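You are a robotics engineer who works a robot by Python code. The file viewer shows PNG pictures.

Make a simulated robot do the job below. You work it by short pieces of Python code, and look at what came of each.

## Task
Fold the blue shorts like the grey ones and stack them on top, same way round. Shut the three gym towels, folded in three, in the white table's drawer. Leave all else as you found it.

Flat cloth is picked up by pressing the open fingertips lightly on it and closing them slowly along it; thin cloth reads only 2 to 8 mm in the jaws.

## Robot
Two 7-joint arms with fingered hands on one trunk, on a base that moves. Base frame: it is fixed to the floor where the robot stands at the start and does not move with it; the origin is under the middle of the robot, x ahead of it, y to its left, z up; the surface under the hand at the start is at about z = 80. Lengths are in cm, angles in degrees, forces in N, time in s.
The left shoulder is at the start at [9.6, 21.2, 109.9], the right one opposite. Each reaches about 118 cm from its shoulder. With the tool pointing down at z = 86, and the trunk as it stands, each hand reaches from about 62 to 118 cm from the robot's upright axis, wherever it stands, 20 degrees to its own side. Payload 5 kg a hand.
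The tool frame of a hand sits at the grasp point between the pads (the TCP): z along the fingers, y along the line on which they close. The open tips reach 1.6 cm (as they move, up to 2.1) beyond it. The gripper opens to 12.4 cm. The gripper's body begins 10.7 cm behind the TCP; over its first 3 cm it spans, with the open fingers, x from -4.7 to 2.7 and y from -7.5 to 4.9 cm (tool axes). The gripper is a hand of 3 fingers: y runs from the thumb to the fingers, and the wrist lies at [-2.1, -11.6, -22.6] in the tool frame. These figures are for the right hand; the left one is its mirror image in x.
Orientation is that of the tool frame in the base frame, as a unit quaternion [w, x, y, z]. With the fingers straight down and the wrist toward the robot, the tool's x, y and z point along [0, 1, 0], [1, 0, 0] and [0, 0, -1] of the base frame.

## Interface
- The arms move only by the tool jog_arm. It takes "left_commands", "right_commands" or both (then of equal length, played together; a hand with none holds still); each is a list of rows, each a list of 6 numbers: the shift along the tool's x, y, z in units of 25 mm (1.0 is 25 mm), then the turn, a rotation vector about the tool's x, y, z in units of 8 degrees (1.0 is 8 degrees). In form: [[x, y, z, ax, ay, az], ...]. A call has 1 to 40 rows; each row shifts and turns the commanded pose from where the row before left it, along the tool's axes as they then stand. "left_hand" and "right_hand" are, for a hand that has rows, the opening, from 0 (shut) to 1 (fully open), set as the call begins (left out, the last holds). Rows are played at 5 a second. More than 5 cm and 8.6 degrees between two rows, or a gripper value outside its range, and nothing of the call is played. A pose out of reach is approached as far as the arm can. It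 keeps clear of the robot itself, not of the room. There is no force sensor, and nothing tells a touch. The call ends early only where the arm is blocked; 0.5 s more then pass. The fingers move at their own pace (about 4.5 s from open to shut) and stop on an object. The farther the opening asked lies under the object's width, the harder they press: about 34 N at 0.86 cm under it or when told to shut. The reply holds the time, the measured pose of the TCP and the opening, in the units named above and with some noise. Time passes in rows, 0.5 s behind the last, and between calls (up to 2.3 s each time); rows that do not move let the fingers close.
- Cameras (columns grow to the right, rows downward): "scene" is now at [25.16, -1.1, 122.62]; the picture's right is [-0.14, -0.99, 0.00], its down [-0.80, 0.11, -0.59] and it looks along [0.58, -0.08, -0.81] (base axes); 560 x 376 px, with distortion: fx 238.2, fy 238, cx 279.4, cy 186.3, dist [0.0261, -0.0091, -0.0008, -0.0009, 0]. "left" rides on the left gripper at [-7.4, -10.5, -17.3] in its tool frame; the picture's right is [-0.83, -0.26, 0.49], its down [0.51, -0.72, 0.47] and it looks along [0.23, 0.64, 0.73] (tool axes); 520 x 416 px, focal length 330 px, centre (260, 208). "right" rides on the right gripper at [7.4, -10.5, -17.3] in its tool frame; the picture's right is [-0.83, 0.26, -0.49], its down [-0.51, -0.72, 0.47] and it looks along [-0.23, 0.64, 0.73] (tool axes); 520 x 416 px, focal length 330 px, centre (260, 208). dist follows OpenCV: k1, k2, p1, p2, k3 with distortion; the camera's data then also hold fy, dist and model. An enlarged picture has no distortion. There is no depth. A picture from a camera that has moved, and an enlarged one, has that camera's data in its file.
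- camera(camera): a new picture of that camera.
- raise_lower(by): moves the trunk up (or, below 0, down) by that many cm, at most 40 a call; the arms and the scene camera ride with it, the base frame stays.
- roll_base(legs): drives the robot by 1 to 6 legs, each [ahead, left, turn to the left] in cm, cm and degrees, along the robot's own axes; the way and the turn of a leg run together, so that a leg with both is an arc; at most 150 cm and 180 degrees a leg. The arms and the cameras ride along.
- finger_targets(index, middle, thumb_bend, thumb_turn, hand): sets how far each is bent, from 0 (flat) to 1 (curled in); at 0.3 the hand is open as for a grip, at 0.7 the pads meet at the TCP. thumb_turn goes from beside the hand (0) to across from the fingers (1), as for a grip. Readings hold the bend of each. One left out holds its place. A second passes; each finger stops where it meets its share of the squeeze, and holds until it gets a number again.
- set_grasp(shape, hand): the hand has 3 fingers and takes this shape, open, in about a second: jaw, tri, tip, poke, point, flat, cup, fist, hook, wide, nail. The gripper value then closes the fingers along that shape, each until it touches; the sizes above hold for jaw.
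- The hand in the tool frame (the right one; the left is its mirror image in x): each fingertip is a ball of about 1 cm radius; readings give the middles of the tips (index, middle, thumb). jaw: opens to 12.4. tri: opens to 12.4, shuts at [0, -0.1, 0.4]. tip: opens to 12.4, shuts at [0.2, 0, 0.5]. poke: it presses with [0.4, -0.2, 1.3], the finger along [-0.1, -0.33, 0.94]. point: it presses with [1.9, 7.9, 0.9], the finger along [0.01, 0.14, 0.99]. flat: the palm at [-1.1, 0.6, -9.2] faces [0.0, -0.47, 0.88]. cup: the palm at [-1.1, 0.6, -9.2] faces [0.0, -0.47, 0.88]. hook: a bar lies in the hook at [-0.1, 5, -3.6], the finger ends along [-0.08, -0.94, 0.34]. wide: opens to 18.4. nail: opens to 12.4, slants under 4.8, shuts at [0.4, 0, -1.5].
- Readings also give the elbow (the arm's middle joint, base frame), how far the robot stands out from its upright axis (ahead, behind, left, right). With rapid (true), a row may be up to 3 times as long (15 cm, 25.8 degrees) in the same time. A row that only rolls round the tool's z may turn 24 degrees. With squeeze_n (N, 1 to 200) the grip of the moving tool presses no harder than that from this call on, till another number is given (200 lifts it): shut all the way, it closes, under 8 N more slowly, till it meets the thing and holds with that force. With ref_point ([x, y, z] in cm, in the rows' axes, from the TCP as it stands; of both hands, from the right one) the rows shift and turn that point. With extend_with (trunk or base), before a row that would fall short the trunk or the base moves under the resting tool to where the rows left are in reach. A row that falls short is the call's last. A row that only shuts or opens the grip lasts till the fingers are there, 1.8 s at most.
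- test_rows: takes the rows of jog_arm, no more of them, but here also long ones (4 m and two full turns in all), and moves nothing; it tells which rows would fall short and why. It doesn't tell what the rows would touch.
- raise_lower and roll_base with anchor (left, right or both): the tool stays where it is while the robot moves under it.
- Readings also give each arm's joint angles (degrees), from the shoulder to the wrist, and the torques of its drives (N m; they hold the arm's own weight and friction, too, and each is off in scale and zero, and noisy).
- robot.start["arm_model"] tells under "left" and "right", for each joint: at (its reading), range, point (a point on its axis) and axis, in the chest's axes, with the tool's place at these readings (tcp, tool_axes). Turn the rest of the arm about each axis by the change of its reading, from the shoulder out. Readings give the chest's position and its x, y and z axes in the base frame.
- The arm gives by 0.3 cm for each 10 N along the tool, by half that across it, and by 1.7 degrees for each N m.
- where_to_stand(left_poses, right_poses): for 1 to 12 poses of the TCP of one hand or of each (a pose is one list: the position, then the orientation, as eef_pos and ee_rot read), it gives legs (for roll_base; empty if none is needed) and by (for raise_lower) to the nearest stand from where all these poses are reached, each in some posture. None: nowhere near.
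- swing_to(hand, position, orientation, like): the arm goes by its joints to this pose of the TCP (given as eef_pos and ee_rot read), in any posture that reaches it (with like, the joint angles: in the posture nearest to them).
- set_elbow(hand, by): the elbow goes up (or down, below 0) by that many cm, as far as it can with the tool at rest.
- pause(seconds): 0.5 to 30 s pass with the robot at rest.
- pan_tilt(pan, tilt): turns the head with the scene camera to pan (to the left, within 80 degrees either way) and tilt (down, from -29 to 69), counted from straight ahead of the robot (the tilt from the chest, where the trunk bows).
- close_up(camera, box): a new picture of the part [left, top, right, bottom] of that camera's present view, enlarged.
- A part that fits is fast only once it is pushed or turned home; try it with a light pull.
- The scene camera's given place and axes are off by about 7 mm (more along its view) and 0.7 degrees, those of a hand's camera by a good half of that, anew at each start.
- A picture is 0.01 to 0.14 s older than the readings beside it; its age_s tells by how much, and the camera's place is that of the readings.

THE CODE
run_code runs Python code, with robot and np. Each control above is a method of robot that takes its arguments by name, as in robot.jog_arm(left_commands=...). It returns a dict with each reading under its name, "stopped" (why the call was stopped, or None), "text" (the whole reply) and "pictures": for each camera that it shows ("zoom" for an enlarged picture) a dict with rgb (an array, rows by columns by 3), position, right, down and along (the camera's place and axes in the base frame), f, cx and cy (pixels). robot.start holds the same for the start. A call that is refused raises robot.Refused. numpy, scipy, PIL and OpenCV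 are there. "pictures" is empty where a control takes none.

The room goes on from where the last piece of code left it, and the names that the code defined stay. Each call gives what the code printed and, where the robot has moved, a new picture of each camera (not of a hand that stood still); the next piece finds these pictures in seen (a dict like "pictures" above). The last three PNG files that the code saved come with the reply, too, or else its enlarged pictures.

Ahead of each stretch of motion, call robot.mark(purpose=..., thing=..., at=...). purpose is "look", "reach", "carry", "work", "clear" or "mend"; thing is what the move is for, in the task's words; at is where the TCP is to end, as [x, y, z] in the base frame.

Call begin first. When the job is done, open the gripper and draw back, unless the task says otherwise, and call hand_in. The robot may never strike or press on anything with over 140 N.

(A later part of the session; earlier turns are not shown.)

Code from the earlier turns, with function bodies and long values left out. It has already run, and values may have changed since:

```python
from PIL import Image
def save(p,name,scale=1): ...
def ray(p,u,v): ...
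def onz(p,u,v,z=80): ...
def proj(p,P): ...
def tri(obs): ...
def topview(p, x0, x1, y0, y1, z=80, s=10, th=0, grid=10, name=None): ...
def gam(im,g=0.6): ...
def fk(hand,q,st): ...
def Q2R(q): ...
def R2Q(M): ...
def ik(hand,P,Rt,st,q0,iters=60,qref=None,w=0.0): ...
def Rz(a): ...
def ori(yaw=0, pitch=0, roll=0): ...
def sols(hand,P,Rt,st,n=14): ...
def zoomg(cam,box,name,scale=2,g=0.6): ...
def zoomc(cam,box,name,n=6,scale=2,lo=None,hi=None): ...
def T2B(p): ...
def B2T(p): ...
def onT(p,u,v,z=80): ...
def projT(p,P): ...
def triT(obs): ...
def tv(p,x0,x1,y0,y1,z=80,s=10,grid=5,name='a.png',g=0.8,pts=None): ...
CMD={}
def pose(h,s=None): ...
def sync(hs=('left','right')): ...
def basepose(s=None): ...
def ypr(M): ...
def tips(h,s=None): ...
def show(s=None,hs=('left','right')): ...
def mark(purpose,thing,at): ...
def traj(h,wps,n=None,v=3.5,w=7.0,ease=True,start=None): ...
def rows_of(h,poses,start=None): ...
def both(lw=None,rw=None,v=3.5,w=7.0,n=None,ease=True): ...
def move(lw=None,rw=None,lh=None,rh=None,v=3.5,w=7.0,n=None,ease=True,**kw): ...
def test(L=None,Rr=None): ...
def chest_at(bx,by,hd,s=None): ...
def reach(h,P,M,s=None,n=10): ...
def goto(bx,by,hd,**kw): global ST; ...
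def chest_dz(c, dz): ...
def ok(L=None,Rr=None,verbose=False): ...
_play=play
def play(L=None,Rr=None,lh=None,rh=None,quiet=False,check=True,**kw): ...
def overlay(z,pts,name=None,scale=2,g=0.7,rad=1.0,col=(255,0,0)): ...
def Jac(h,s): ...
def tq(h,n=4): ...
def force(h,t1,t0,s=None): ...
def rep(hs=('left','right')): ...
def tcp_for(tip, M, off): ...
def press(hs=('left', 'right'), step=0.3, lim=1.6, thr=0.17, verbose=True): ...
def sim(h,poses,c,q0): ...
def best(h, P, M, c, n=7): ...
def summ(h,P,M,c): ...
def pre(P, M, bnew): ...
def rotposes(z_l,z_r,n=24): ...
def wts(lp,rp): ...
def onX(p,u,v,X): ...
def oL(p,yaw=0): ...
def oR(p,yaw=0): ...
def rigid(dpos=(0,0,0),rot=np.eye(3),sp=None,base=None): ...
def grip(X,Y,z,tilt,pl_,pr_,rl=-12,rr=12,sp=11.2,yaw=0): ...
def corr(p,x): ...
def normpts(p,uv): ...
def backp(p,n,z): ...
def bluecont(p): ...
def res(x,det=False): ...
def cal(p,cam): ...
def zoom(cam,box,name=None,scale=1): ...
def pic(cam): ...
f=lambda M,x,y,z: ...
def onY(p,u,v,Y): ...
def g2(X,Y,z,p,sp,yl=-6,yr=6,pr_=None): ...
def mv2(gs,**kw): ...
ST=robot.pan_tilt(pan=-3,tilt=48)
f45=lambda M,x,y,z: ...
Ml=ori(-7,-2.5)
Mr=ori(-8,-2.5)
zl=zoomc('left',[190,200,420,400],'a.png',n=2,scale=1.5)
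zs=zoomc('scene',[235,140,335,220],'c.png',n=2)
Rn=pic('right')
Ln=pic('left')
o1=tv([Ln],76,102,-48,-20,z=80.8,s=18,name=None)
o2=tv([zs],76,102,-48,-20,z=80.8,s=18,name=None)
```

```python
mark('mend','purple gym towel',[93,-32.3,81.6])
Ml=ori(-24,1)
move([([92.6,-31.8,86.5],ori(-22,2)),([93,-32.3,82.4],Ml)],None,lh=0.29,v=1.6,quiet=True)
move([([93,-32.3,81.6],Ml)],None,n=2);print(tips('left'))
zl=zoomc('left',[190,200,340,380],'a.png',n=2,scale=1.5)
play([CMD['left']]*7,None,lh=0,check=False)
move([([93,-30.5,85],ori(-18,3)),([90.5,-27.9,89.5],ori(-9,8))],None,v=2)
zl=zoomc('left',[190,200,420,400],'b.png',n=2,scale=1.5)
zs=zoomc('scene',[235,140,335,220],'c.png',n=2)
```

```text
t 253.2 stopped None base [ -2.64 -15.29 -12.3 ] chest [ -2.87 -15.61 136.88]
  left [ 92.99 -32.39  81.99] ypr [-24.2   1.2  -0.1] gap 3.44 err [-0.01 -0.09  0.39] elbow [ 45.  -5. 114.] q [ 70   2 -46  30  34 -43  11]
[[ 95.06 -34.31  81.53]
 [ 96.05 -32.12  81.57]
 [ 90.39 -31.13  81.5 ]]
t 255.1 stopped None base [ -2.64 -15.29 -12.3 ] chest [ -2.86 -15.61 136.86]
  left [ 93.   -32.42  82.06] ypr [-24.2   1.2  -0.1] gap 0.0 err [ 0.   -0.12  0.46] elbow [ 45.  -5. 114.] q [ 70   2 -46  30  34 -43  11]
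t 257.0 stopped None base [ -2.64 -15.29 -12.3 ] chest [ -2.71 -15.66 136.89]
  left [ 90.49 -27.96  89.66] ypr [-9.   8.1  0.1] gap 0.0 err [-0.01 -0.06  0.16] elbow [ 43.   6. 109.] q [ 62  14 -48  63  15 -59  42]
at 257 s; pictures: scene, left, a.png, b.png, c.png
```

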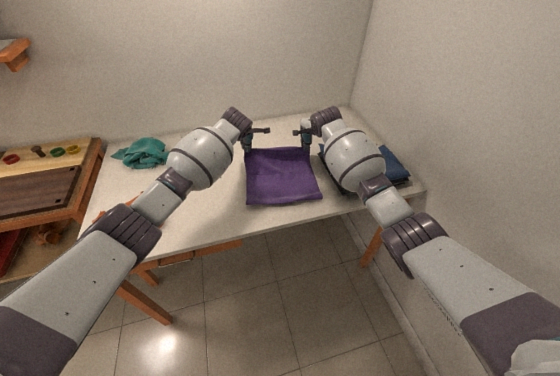

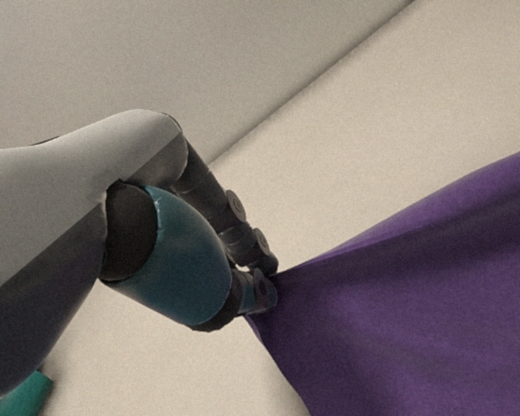

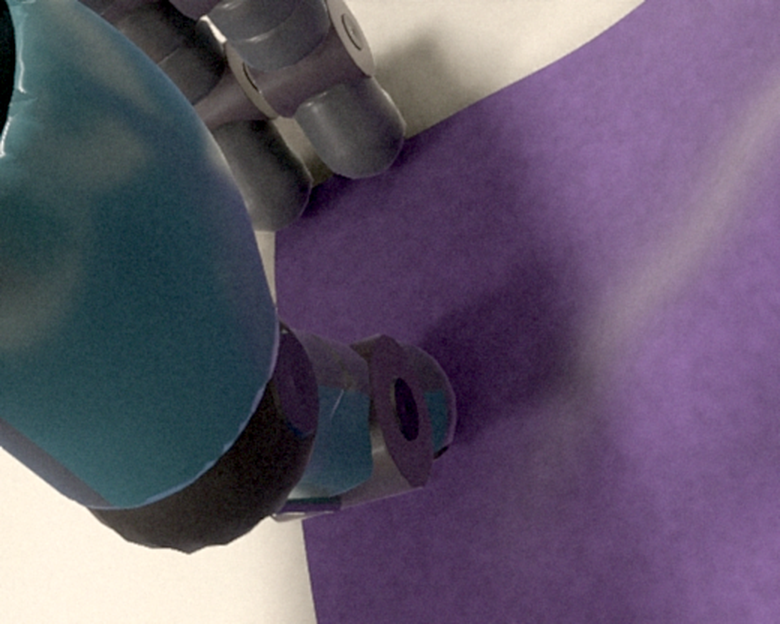

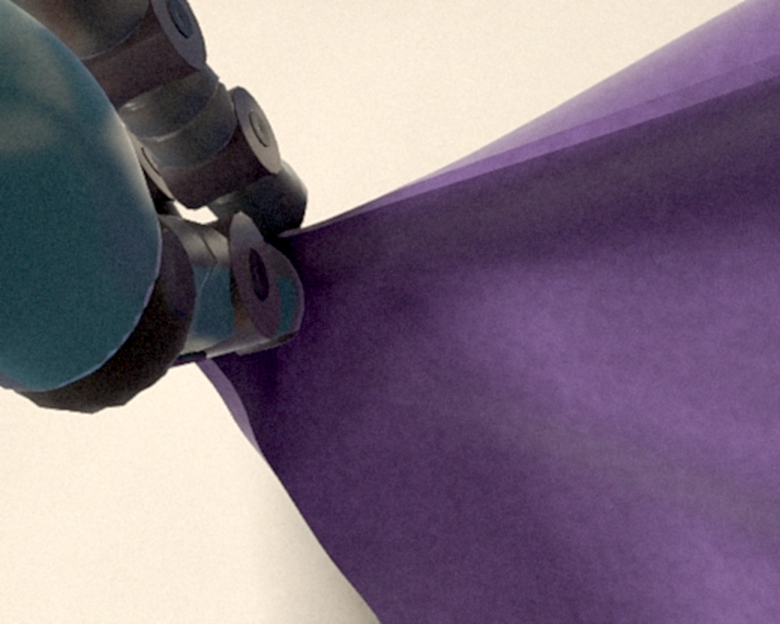

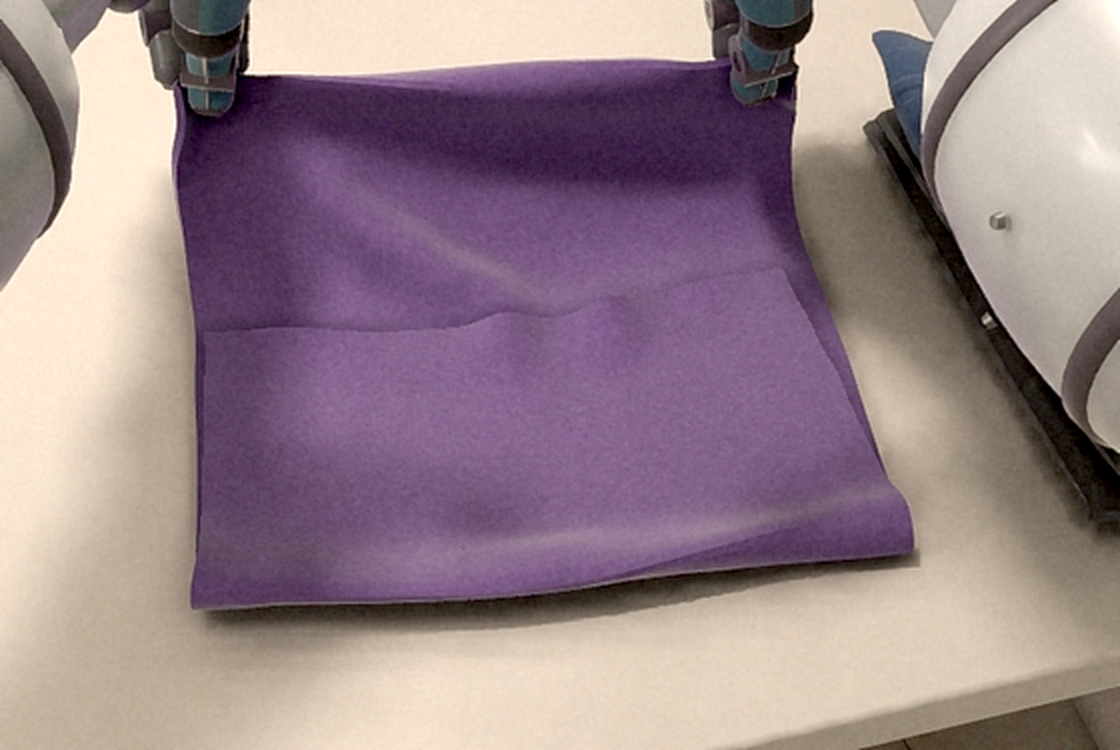

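```python
mark('work','purple gym towel',[67.4,-48.4,83.3])
move([([83,-26.5,91],ori(-9,15)),([76,-25.3,88.5],ori(-9,20)),([71.8,-24.7,84.0],ori(-9,15))],[([79,-50.3,91],ori(-8,15)),([71.7,-49.1,88.3],ori(-8,20)),([67.3,-48.4,83.5],ori(-8,15))],v=2)
zs=zoomc('scene',[235,150,335,230],'c.png',n=2);tv([zs],55,92,-58,-16,z=81.2,s=18,name='b.png')
```

```text
t 260.8 stopped None base [ -2.64 -15.29 -12.3 ] chest [ -2.69 -15.65 136.84]
  left [ 71.84 -24.8   84.07] ypr [-8.9 15.1 -0. ] gap 0.0 err [ 0.04 -0.1   0.07] elbow [31. 17. 99.] q [ 41  26 -50  97  -3 -66  58]
  right [ 67.34 -48.38  83.56] ypr [-8.1 15.   0. ] gap 0.0 err [0.04 0.02 0.06] elbow [  8. -58.  95.] q [ 29  24 -26  97   8 -56  28]
at 261 s; pictures: scene, right, left, c.png, b.png
```

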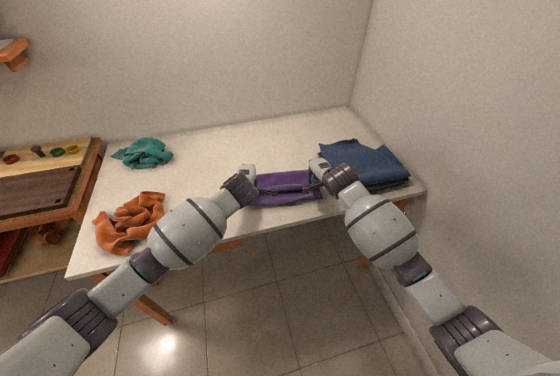

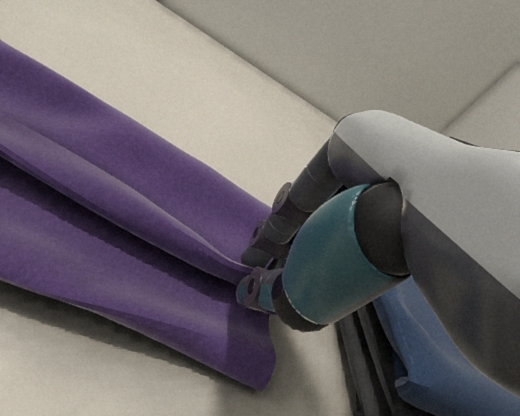

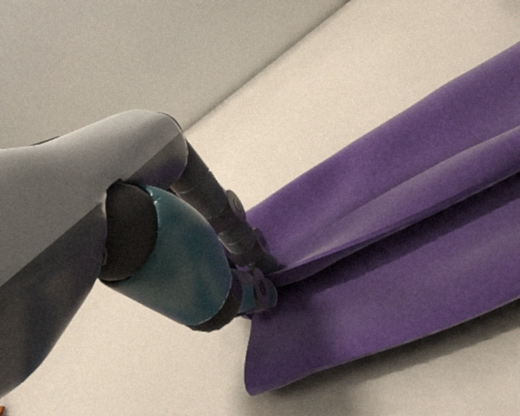

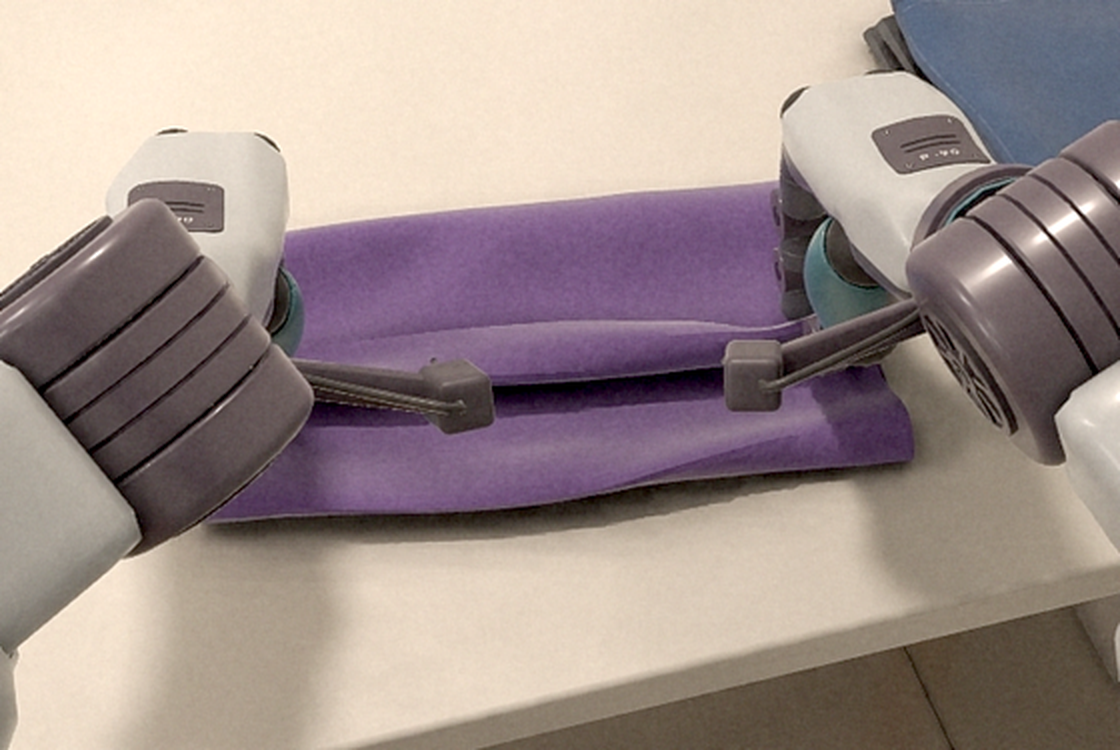

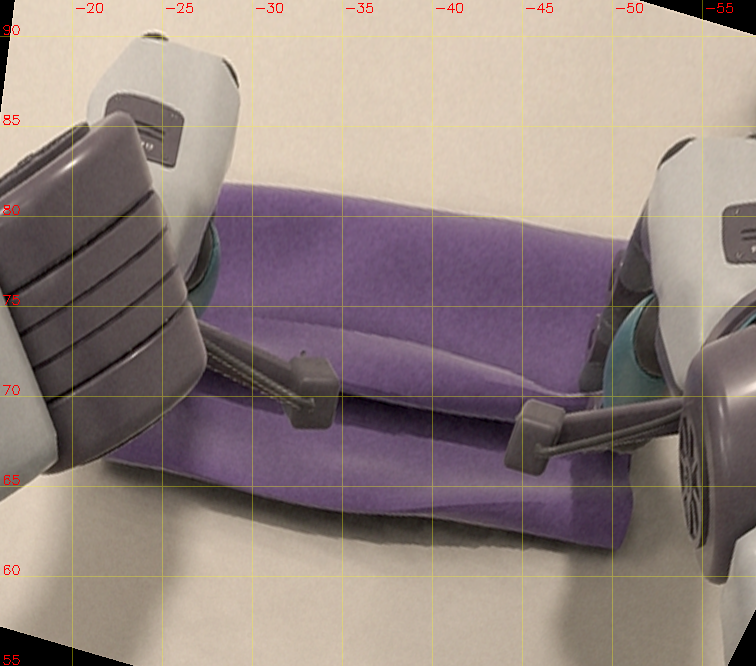

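```python
fi45=[0,3.9,0.5];ff=lambda M,x,y,z:(tcp_for([x,y,z],M,fi45),M)
Ml=ori(-9,-12);Mr=ori(-8,-12)
L,Rr=both([([72.3,-25.3,84.8],ori(-9,3))],[([68.2,-47.6,84.3],ori(-8,3))],n=7,ease=False);play(L,Rr,lh=0.45,rh=0.45,quiet=True)
move([ff(Ml,76.5,-28.5,83.3),ff(Ml,67.5,-27.3,83.3),ff(Ml,66.5,-27,87)],[ff(Mr,73.8,-44,82.7),ff(Mr,64.3,-43,82.8),ff(Mr,63.3,-43,86.5)],v=1.7)
mark('clear','purple gym towel',[62,-47,93])
move([([58,-8,93],ori(-9,0))],[([62,-47,93],ori(-2,0))],v=3.5)
zs=zoomc('scene',[235,150,335,230],'c.png',n=2);tv([zs],55,92,-58,-16,z=81.5,s=18,name='b.png')
```

```text
STOPPED stopped in row 5 (right hand): the arm was blocked; the commanded pose is now the measured one
t 264.0 stopped stopped in row 5 (right hand): the arm was blocked; the commanded pose is now the measured one base [ -2.65 -15.29 -12.3 ] chest [ -2.73 -15.62 136.86]
  left [ 72.71 -27.81  84.6 ] ypr [-9.2 -9.4 -0.5] gap 5.61 err [ 9.87 -1.39 -3.7 ] elbow [ 38.  10. 103.] q [ 52  18 -47  83  22 -81  45]
  right [ 69.99 -44.25  84.01] ypr [-7.6 -7.5  0.3] gap 5.6 err [10.36 -1.77 -3.79] elbow [ 19. -55.  99.] q [ 43  17 -30  84  19 -78  22]
t 266.4 stopped None base [ -2.63 -15.3  -12.3 ] chest [ -2.69 -15.68 136.89]
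  left [57.93 -8.14 92.98] ypr [-8.9  0.5  0.2] gap 5.6 err [-0.07 -0.14 -0.02] elbow [ 26.  34. 106.] q [ 33  46 -38 126  21 -84  54]
  right [ 61.99 -47.05  93.05] ypr [-2.1 -0.2 -0.2] gap 5.6 err [-0.01 -0.05  0.05] elbow [ 11. -61.  99.] q [ 36  27 -25 107  24 -82  20]
at 266 s; pictures: scene, right, left, c.png, b.png
```

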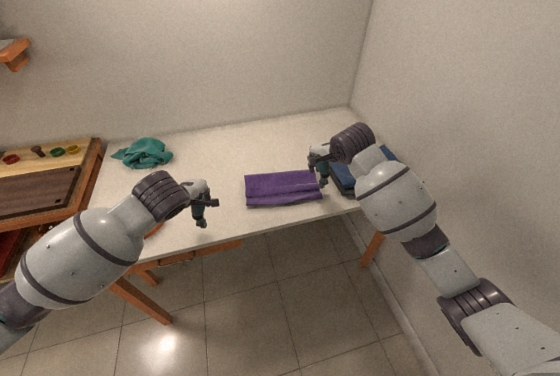

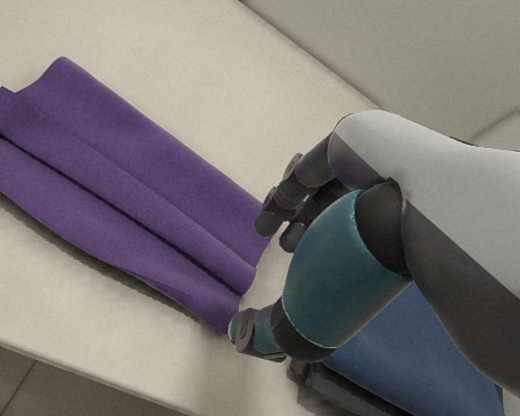

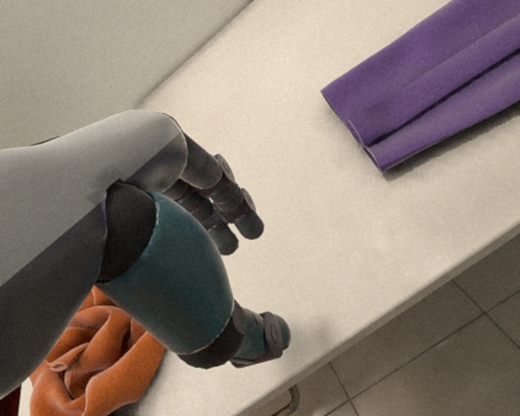

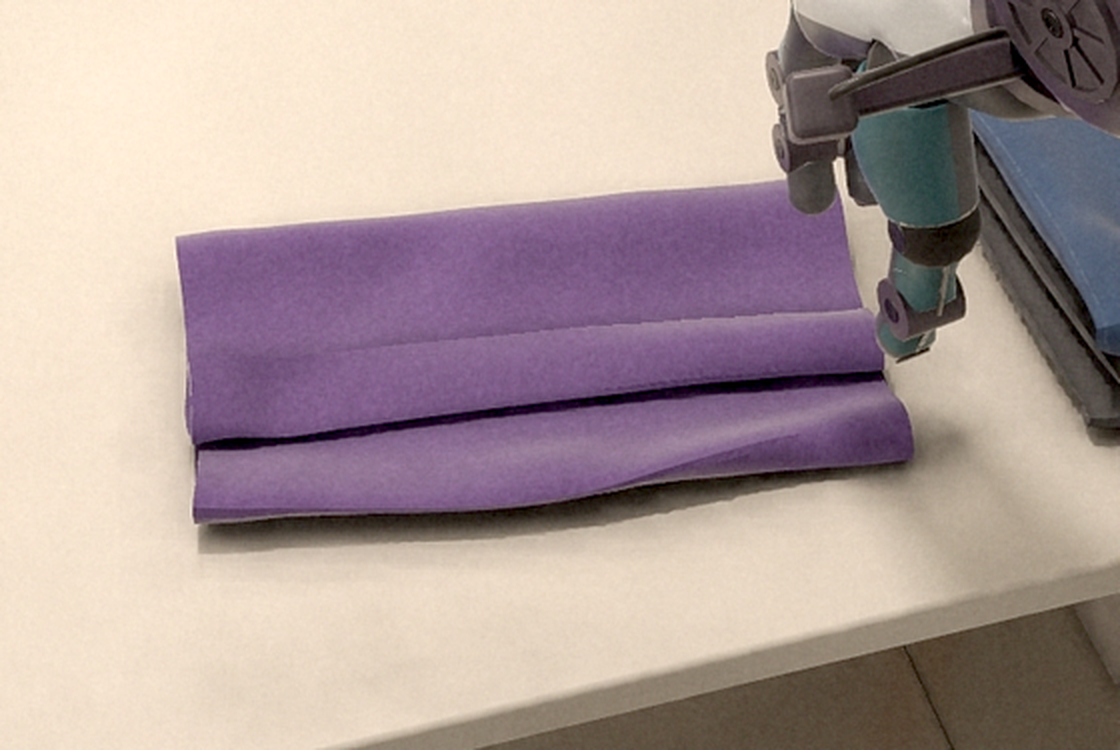

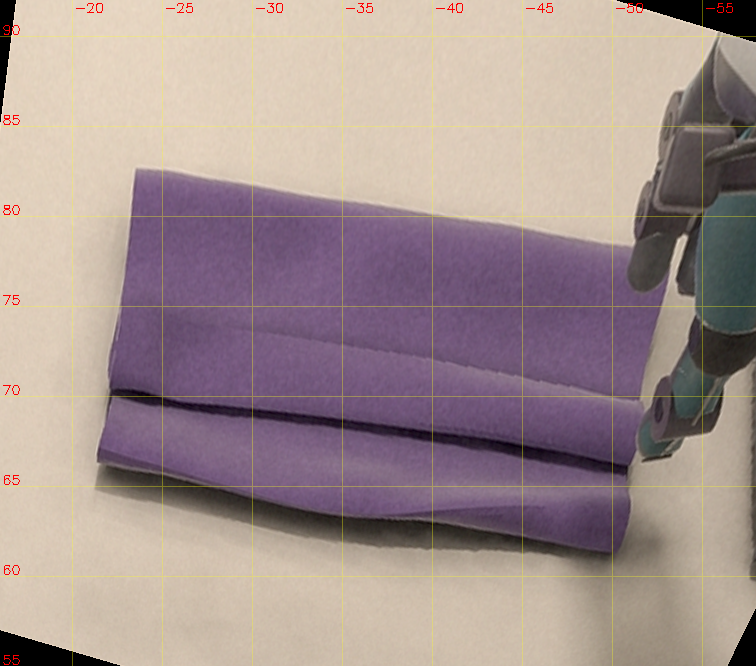

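```python
show()
import inspect
ps=pic('scene'); pl=pic('left'); pr=pic('right')
from PIL import Image
Image.fromarray(ps['rgb']).resize((1120,752)).save('s.png')
Image.fromarray(pl['rgb']).save('l.png')
Image.fromarray(pr['rgb']).save('r.png')
```

```text
t 266.4 stopped None base [ -2.63 -15.3  -12.3 ] chest [ -2.69 -15.68 136.89]
  left [57.93 -8.14 92.98] ypr [-8.9  0.5  0.2] gap 5.6 err [-0.07 -0.14 -0.02] elbow [ 26.  34. 106.] q [ 33  46 -38 126  21 -84  54]
  right [ 61.99 -47.05  93.05] ypr [-2.1 -0.2 -0.2] gap 5.6 err [-0.01 -0.05  0.05] elbow [ 11. -61.  99.] q [ 36  27 -25 107  24 -82  20]
at 266 s; pictures: s.png, l.png, r.png
```

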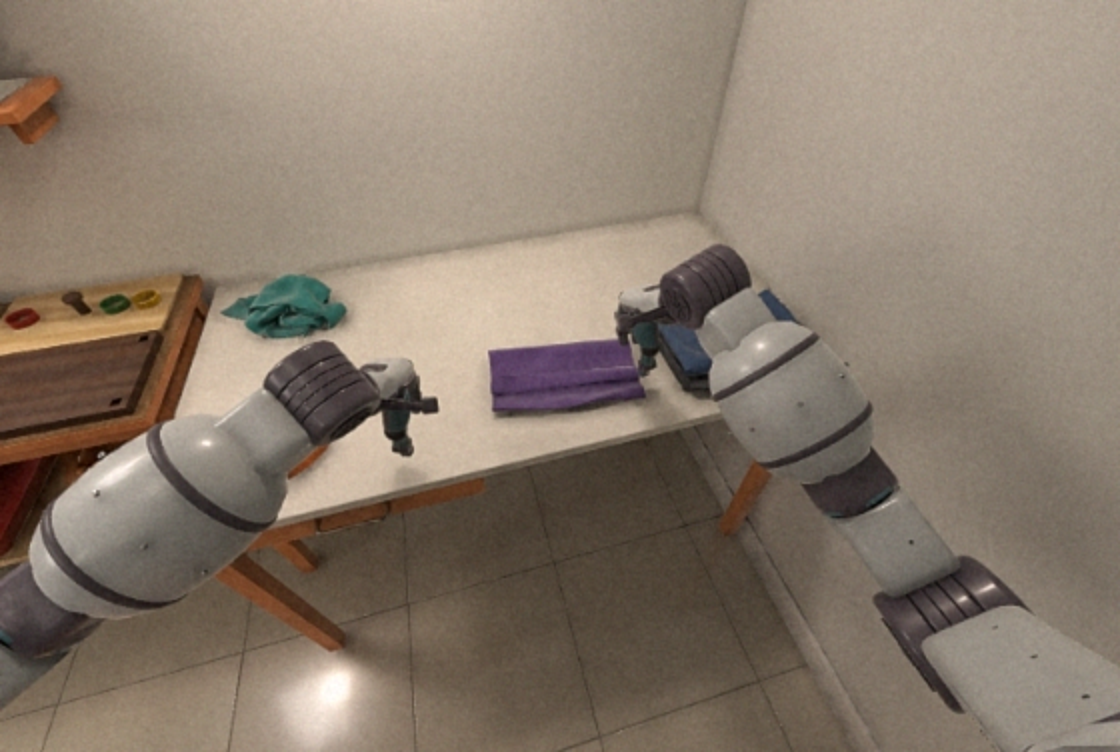

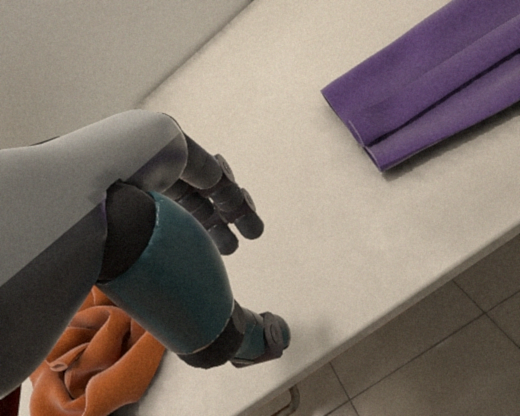

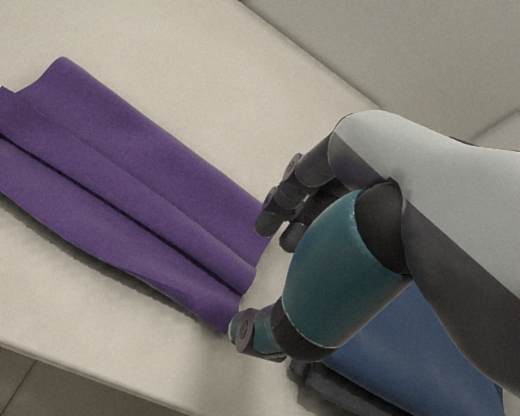

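```python
zl=zoomc('left',[310,60,470,188],'zl.png',scale=2)
zr=zoomc('right',[120,210,280,338],'zr.png',scale=2)
zs=zoomc('scene',[230,150,340,224],'zs.png',scale=2)
print(zl['rgb'].shape,zr['rgb'].shape,zs['rgb'].shape)
```

```text
(416, 520, 3) (416, 520, 3) (375, 560, 3)
at 266 s; pictures: zl.png, zr.png, zs.png
```

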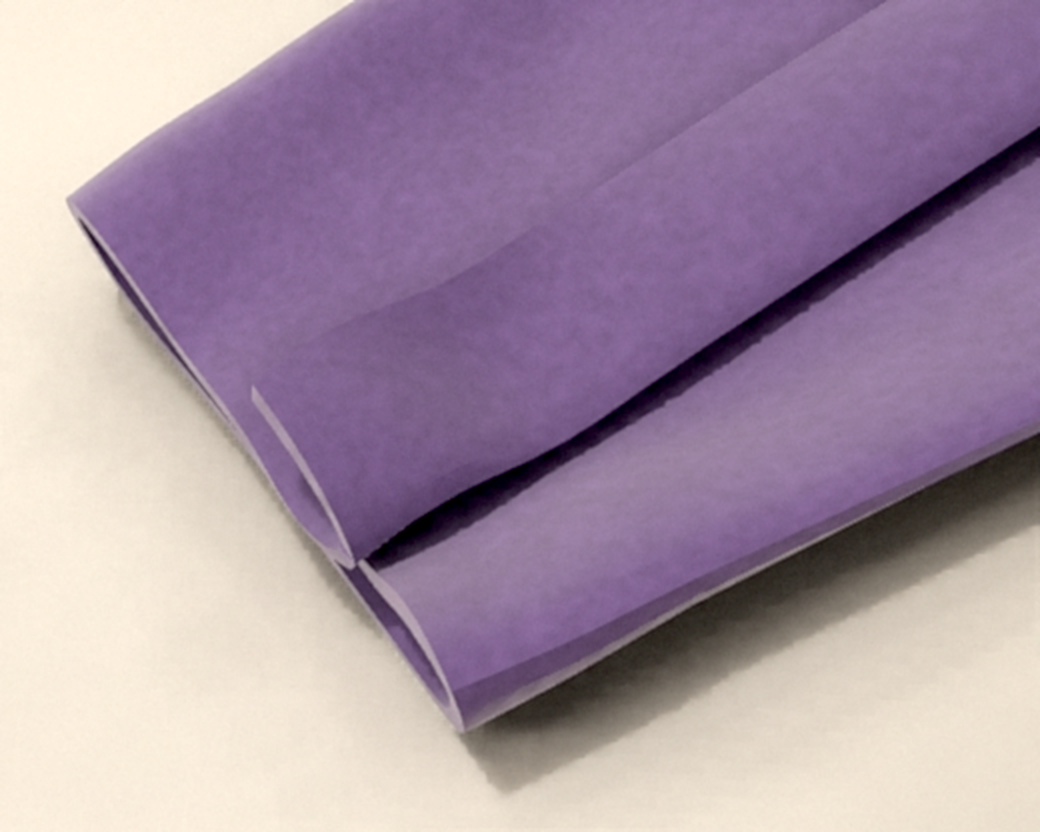

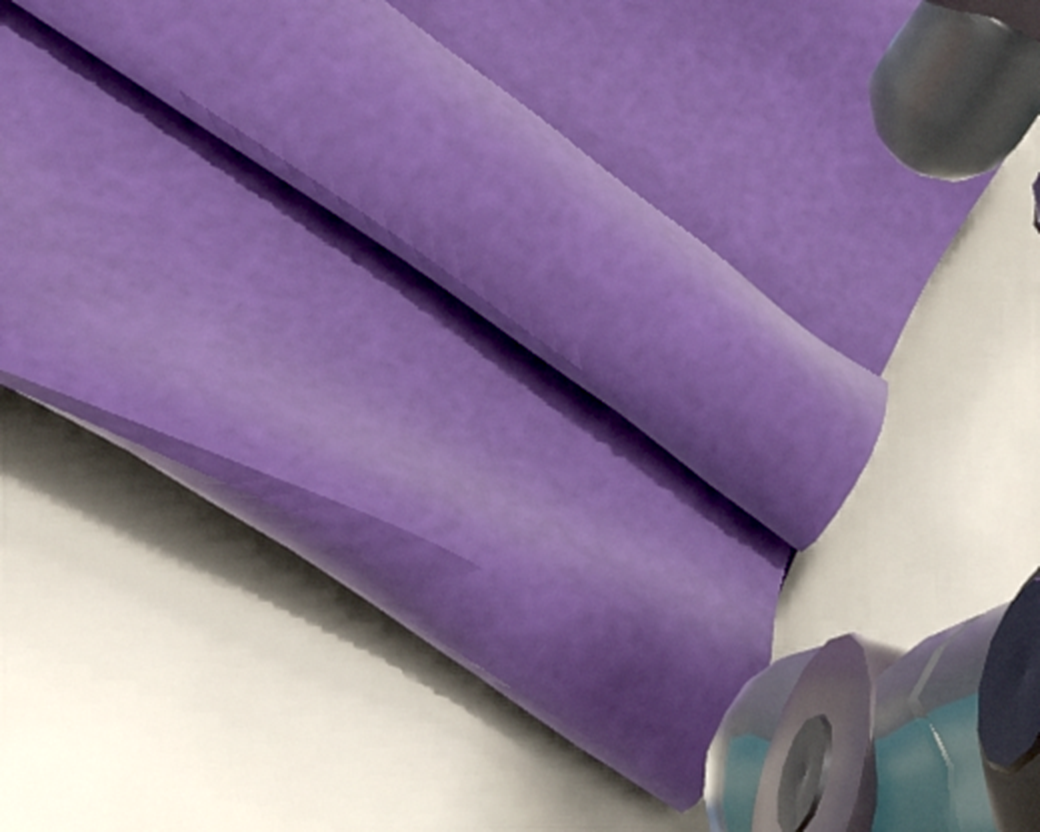

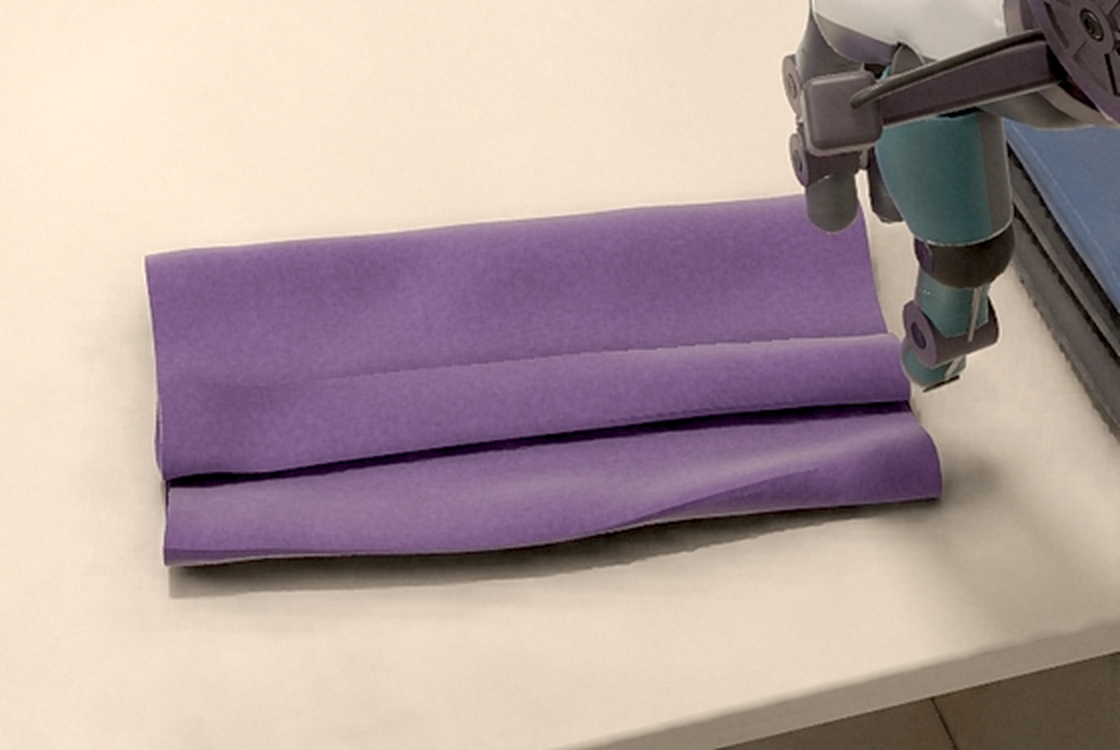

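```python
show()
for nm,a,b in [('crease L',(355,568),(165,480)),('near L',(465,730),(165,564)),('far L',(68,202),(146,257)),('near L top',(458,688),(165,548))]:
    print(nm,triT([(zl,a[0]/2,a[1]/2),(zs,b[0]/2,b[1]/2)]))
for nm,a,b in [('flap R',(886,382),(892,335)),('crease R',(803,549),(909,401)),('near R',(690,810),(941,497))]:
    print(nm,triT([(zr,a[0]/2,a[1]/2),(zs,b[0]/2,b[1]/2)]))
# profile of left edge, on plane Y
for uv in [(253,388),(290,440),(325,500),(355,568),(330,545),(290,500),(250,440),(190,360),(120,260),(68,202),(362,562),(410,610),(450,675),(465,730),(430,700),(380,630)]:
    print(uv,onY(zl,uv[0]/2,uv[1]/2,-22.3).round(1))
print(tips('left'),tips('right'))
```

```text
t 266.4 stopped None base [ -2.63 -15.3  -12.3 ] chest [ -2.69 -15.68 136.89]
  left [57.93 -8.14 92.98] ypr [-8.9  0.5  0.2] gap 5.6 err [-0.07 -0.14 -0.02] elbow [ 26.  34. 106.] q [ 33  46 -38 126  21 -84  54]
  right [ 61.99 -47.05  93.05] ypr [-2.1 -0.2 -0.2] gap 5.6 err [-0.01 -0.05  0.05] elbow [ 11. -61.  99.] q [ 36  27 -25 107  24 -82  20]
crease L (array([ 71.36, -22.22,  80.42]), array([0.07, 0.07]))
near L (array([ 67.52, -21.48,  80.09]), array([0.04, 0.04]))
far L (array([ 81.72, -23.51,  82.38]), array([0.12, 0.12]))
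near L top (array([ 67.38, -21.59,  81.26]), array([0.07, 0.07]))
flap R (array([ 69.16, -51.21,  81.89]), array([0.25, 0.25]))
crease R (array([ 66.1 , -50.78,  81.38]), array([0.21, 0.21]))
near R (array([ 62.13, -50.65,  80.15]), array([0.18, 0.18]))
(253, 388) [ 72.6 -22.3  84.2]
(290, 440) [ 72.  -22.3  83.4]
(325, 500) [ 71.6 -22.3  82.1]
(355, 568) [ 71.7 -22.3  80.2]
(330, 545) [ 72.4 -22.3  80.2]
(290, 500) [ 73.3 -22.3  80.8]
(250, 440) [ 74.  -22.3  82. ]
(190, 360) [ 75.1 -22.3  83.3]
(120, 260) [ 76.3 -22.3  85.1]
(68, 202) [ 77.5 -22.3  85.8]
(362, 562) [ 71.2 -22.3  80.7]
(410, 610) [ 70.  -22.3  80.4]
(450, 675) [ 69.4 -22.3  79. ]
(465, 730) [ 69.8 -22.3  76.9]
(430, 700) [ 70.9 -22.3  76.9]
(380, 630) [ 71.8 -22.3  78.2]
[[61.55 -9.58 92.55]
 [61.9  -7.23 92.55]
 [54.13 -7.62 92.56]] [[ 65.77 -46.22  92.56]
 [ 65.69 -48.73  92.55]
 [ 58.06 -46.89  92.74]]
at 266 s; pictures: none, as the robot has not moved
```

```python
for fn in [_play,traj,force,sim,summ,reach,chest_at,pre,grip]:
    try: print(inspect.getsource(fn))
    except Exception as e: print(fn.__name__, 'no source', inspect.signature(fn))
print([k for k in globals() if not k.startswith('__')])
tv([ps],52,92,-62,-12,z=82,s=16,name='a.png')
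```

```text
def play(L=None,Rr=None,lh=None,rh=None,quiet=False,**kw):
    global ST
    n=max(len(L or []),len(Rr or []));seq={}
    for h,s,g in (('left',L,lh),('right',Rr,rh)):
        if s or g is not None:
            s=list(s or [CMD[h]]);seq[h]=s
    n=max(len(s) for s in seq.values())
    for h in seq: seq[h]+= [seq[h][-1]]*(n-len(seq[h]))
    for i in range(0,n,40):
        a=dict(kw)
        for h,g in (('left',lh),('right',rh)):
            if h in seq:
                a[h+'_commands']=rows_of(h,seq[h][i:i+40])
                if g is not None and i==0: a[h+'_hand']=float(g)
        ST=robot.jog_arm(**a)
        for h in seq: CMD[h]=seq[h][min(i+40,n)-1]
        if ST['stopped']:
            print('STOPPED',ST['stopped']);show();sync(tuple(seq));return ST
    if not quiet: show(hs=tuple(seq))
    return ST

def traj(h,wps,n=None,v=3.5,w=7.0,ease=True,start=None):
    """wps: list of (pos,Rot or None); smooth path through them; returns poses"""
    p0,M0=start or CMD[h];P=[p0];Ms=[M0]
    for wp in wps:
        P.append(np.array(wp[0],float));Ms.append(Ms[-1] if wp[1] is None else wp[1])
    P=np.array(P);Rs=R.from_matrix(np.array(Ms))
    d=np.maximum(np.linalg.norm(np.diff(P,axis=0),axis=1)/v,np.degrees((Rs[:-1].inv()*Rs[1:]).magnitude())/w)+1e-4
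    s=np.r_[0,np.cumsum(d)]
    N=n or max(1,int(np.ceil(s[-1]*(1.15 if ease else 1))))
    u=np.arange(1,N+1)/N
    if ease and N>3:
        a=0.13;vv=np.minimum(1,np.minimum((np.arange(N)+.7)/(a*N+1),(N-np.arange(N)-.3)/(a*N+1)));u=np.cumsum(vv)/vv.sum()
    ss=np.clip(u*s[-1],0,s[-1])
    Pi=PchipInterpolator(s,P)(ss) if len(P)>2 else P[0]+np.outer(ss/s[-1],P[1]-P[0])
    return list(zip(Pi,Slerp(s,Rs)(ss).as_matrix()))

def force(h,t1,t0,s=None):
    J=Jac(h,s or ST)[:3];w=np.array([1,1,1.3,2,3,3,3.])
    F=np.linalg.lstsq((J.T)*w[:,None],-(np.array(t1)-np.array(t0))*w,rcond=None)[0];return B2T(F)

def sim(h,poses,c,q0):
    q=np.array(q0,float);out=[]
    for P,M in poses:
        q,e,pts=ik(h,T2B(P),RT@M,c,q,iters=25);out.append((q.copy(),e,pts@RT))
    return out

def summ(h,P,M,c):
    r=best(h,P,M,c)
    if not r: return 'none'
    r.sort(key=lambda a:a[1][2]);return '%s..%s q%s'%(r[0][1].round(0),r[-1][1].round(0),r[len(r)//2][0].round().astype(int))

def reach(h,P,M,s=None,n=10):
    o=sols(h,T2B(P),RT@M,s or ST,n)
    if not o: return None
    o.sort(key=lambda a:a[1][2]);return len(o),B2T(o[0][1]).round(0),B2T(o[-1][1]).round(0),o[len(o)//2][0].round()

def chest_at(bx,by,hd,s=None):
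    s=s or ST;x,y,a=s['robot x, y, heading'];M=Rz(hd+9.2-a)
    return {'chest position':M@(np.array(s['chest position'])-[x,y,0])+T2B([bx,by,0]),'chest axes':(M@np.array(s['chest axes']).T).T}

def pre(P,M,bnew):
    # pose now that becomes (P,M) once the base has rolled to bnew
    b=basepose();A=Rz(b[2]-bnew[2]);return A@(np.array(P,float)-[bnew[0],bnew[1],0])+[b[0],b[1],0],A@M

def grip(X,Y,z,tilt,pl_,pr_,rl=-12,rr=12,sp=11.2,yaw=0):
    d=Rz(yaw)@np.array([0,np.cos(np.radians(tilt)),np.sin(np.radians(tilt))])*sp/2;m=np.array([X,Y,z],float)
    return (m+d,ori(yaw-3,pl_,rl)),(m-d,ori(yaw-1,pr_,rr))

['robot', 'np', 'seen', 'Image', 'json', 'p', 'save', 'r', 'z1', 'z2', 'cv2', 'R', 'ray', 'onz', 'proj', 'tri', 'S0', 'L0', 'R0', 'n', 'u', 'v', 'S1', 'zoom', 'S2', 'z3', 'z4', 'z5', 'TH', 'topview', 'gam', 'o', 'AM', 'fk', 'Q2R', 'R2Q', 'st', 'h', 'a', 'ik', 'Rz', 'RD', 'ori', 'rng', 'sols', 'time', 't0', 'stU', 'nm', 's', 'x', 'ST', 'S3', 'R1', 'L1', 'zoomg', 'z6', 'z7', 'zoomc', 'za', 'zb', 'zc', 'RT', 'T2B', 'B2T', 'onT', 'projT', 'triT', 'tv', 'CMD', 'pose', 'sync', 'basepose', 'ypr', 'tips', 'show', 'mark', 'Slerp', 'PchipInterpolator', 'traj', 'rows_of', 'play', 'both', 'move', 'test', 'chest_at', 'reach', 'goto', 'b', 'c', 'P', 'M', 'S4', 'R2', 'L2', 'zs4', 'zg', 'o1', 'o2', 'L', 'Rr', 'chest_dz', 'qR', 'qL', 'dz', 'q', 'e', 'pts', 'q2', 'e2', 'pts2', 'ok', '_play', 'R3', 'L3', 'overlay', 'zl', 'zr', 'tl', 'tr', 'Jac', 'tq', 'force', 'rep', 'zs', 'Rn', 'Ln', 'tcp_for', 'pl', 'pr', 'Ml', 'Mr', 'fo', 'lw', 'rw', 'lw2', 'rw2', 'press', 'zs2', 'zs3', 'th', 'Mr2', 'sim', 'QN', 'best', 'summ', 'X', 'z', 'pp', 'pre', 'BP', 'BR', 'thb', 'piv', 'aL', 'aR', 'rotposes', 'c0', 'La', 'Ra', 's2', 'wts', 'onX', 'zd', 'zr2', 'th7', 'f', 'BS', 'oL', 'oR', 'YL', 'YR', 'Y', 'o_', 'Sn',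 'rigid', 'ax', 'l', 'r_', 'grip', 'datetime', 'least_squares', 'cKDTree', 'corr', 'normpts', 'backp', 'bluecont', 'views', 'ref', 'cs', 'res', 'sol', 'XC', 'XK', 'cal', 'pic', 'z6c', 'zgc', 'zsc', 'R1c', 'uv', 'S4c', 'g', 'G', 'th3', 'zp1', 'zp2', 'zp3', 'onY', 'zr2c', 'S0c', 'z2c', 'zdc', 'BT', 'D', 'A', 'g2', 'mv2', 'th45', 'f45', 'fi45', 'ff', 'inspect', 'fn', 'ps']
at 266 s; pictures: a.png
```

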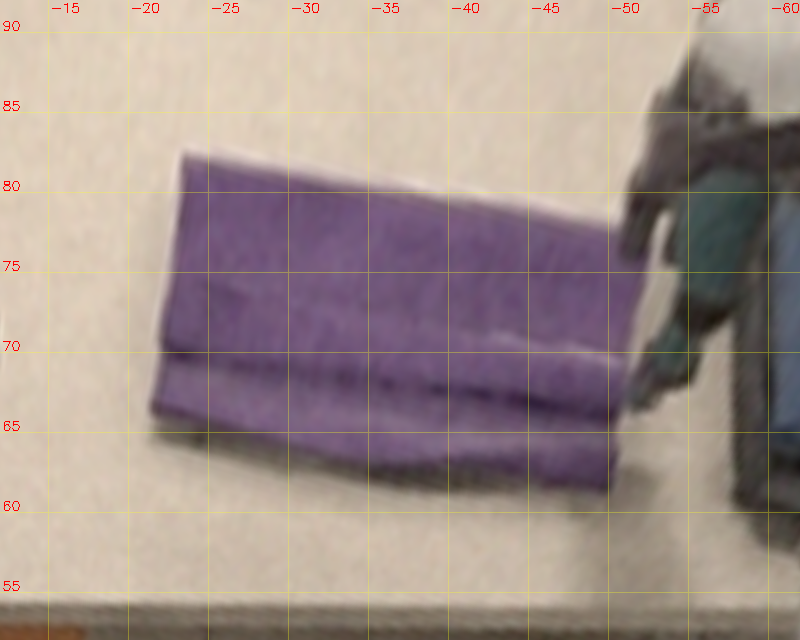

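```python
print(ST['text'])
print(robot.start.keys())
print({k:v for k,v in robot.start.items() if k not in ('pictures','arm_model','text')})
zg=zoomc('scene',[95,120,195,187],'zg.png',scale=2)
zd=zoomc('scene',[110,215,260,315],'zd.png',scale=2)
zo=zoomc('left',[10,270,192,416],'zo.png',scale=2)
```

```text
t: 266.4
left_eef_pos: [58.49, 1.23, 92.98]
left_ee_rot: [0.002, 0.705, 0.709, 0.004]
left_finger_gap: 5.6
left_shape: jaw
left_bend: [0.52, 0.52, 0.52, 1.0]
left_fingertips: [[-0.87, 3.79, 0.46], [1.51, 3.77, 0.47], [-0.08, -3.84, 0.39]]
left_joint angles: [32.6, 46.5, -38.2, 125.5, 21.4, -83.9, 53.6]
left_joint torques: [31.33, 15.79, 13.9, 6.98, -0.49, 1.54, 0.56]
left_elbow: [20.28, 37.4, 105.6]
right_eef_pos: [68.71, -36.53, 93.05]
right_ee_rot: [0.0, 0.662, 0.75, -0.002]
right_finger_gap: 5.6
right_shape: jaw
right_bend: [0.52, 0.52, 0.51, 1.0]
right_fingertips: [[0.96, 3.75, 0.48], [-1.55, 3.76, 0.49], [0.01, -3.93, 0.32]]
right_joint angles: [35.9, 26.7, -24.9, 106.8, 24.0, -81.9, 20.5]
right_joint torques: [31.09, 7.5, 9.8, 12.03, 0.09, 0.93, -0.24]
right_elbow: [21.01, -58.51, 98.7]
left joints allow a turn about the tool's z of: [240.0, -40.0]
right joints allow a turn about the tool's z of: [110.0, -210.0]
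trunk travel left (down, up): [-54.8, 1.6]
robot x, y, heading: [-0.15, -15.52, -3.1]
stands out: [78.0, 26.0, 64.0, 50.0]
chest position: [-0.15, -15.91, 136.89]
chest axes: [[0.9816, -0.0542, -0.1829], [0.0552, 0.9985, 0.0002], [0.1826, -0.0103, 0.9831]]
head pan, tilt: [-3.1, 47.9]
dict_keys(['stopped', 'text', 't', 'left_eef_pos', 'left_ee_rot', 'left_finger_gap', 'left_shape', 'left_bend', 'left_fingertips', 'left_joint angles', 'left_joint torques', 'left_elbow', 'right_eef_pos', 'right_ee_rot', 'right_finger_gap', 'right_shape', 'right_bend', 'right_fingertips', 'right_joint angles', 'right_joint torques', 'right_elbow', 'trunk travel left (down, up)', 'robot x, y, heading', 'stands out', 'chest position', 'chest axes', 'head pan, tilt', 'pictures', 'arm_model'])
{'stopped': None, 't': 0.0, 'left_eef_pos': [82.22, 18.96, 93.37], 'left_ee_rot': [0.002, 0.709, 0.705, -0.002], 'left_finger_gap': 12.36, 'left_shape': 'jaw', 'left_bend': [0.3, 0.3, 0.3, 0.97], 'left_fingertips': [[-0.91, 7.14, 0.38], [1.64, 7.07, 0.46], [0.0, -7.17, 0.13]], 'left_joint angles': [91.4, 33.7, -33.6, 105.8, 39.2, -100.9, 37.3], 'left_joint torques': [51.6, 5.77, 14.83, 4.22, -0.23, 1.87, 0.46], 'left_elbow': [45.22, 46.11, 89.4], 'right_eef_pos': [62.72, -37.52, 91.72], 'right_ee_rot': [-0.002, 0.708, 0.706, -0.002], 'right_finger_gap': 12.36, 'right_shape': 'jaw', 'right_bend': [0.3, 0.3, 0.3, 0.97], 'right_fingertips': [[0.91, 7.08, 0.45], [-1.56, 7.22, 0.58], [0.01, -7.19, 0.18]], 'right_joint angles': [22.8, 115.0, 6.4, 129.6, 71.2, -45.2, 60.2], 'right_joint torques': [19.51, 28.22, 14.41, -3.33, -0.27, 0.58, -0.08], 'right_elbow': [17.62, -64.39, 129.19], 'trunk travel left (down, up)': [-28.8, 27.5], 'robot x, y, heading': [-0.27, -0.17, 0.2], 'stands out': [92.0, 30.0, 56.0, 74.0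], 'chest position': [7.99, 0.0, 111.05], 'chest axes': [[0.8138, 0.0, -0.5812], [0.0, 1.0, 0.0], [0.5812, 0.0, 0.8138]], 'head pan, tilt': [-8.1, 53.8]}
at 266 s; pictures: zg.png, zd.png, zo.png
```

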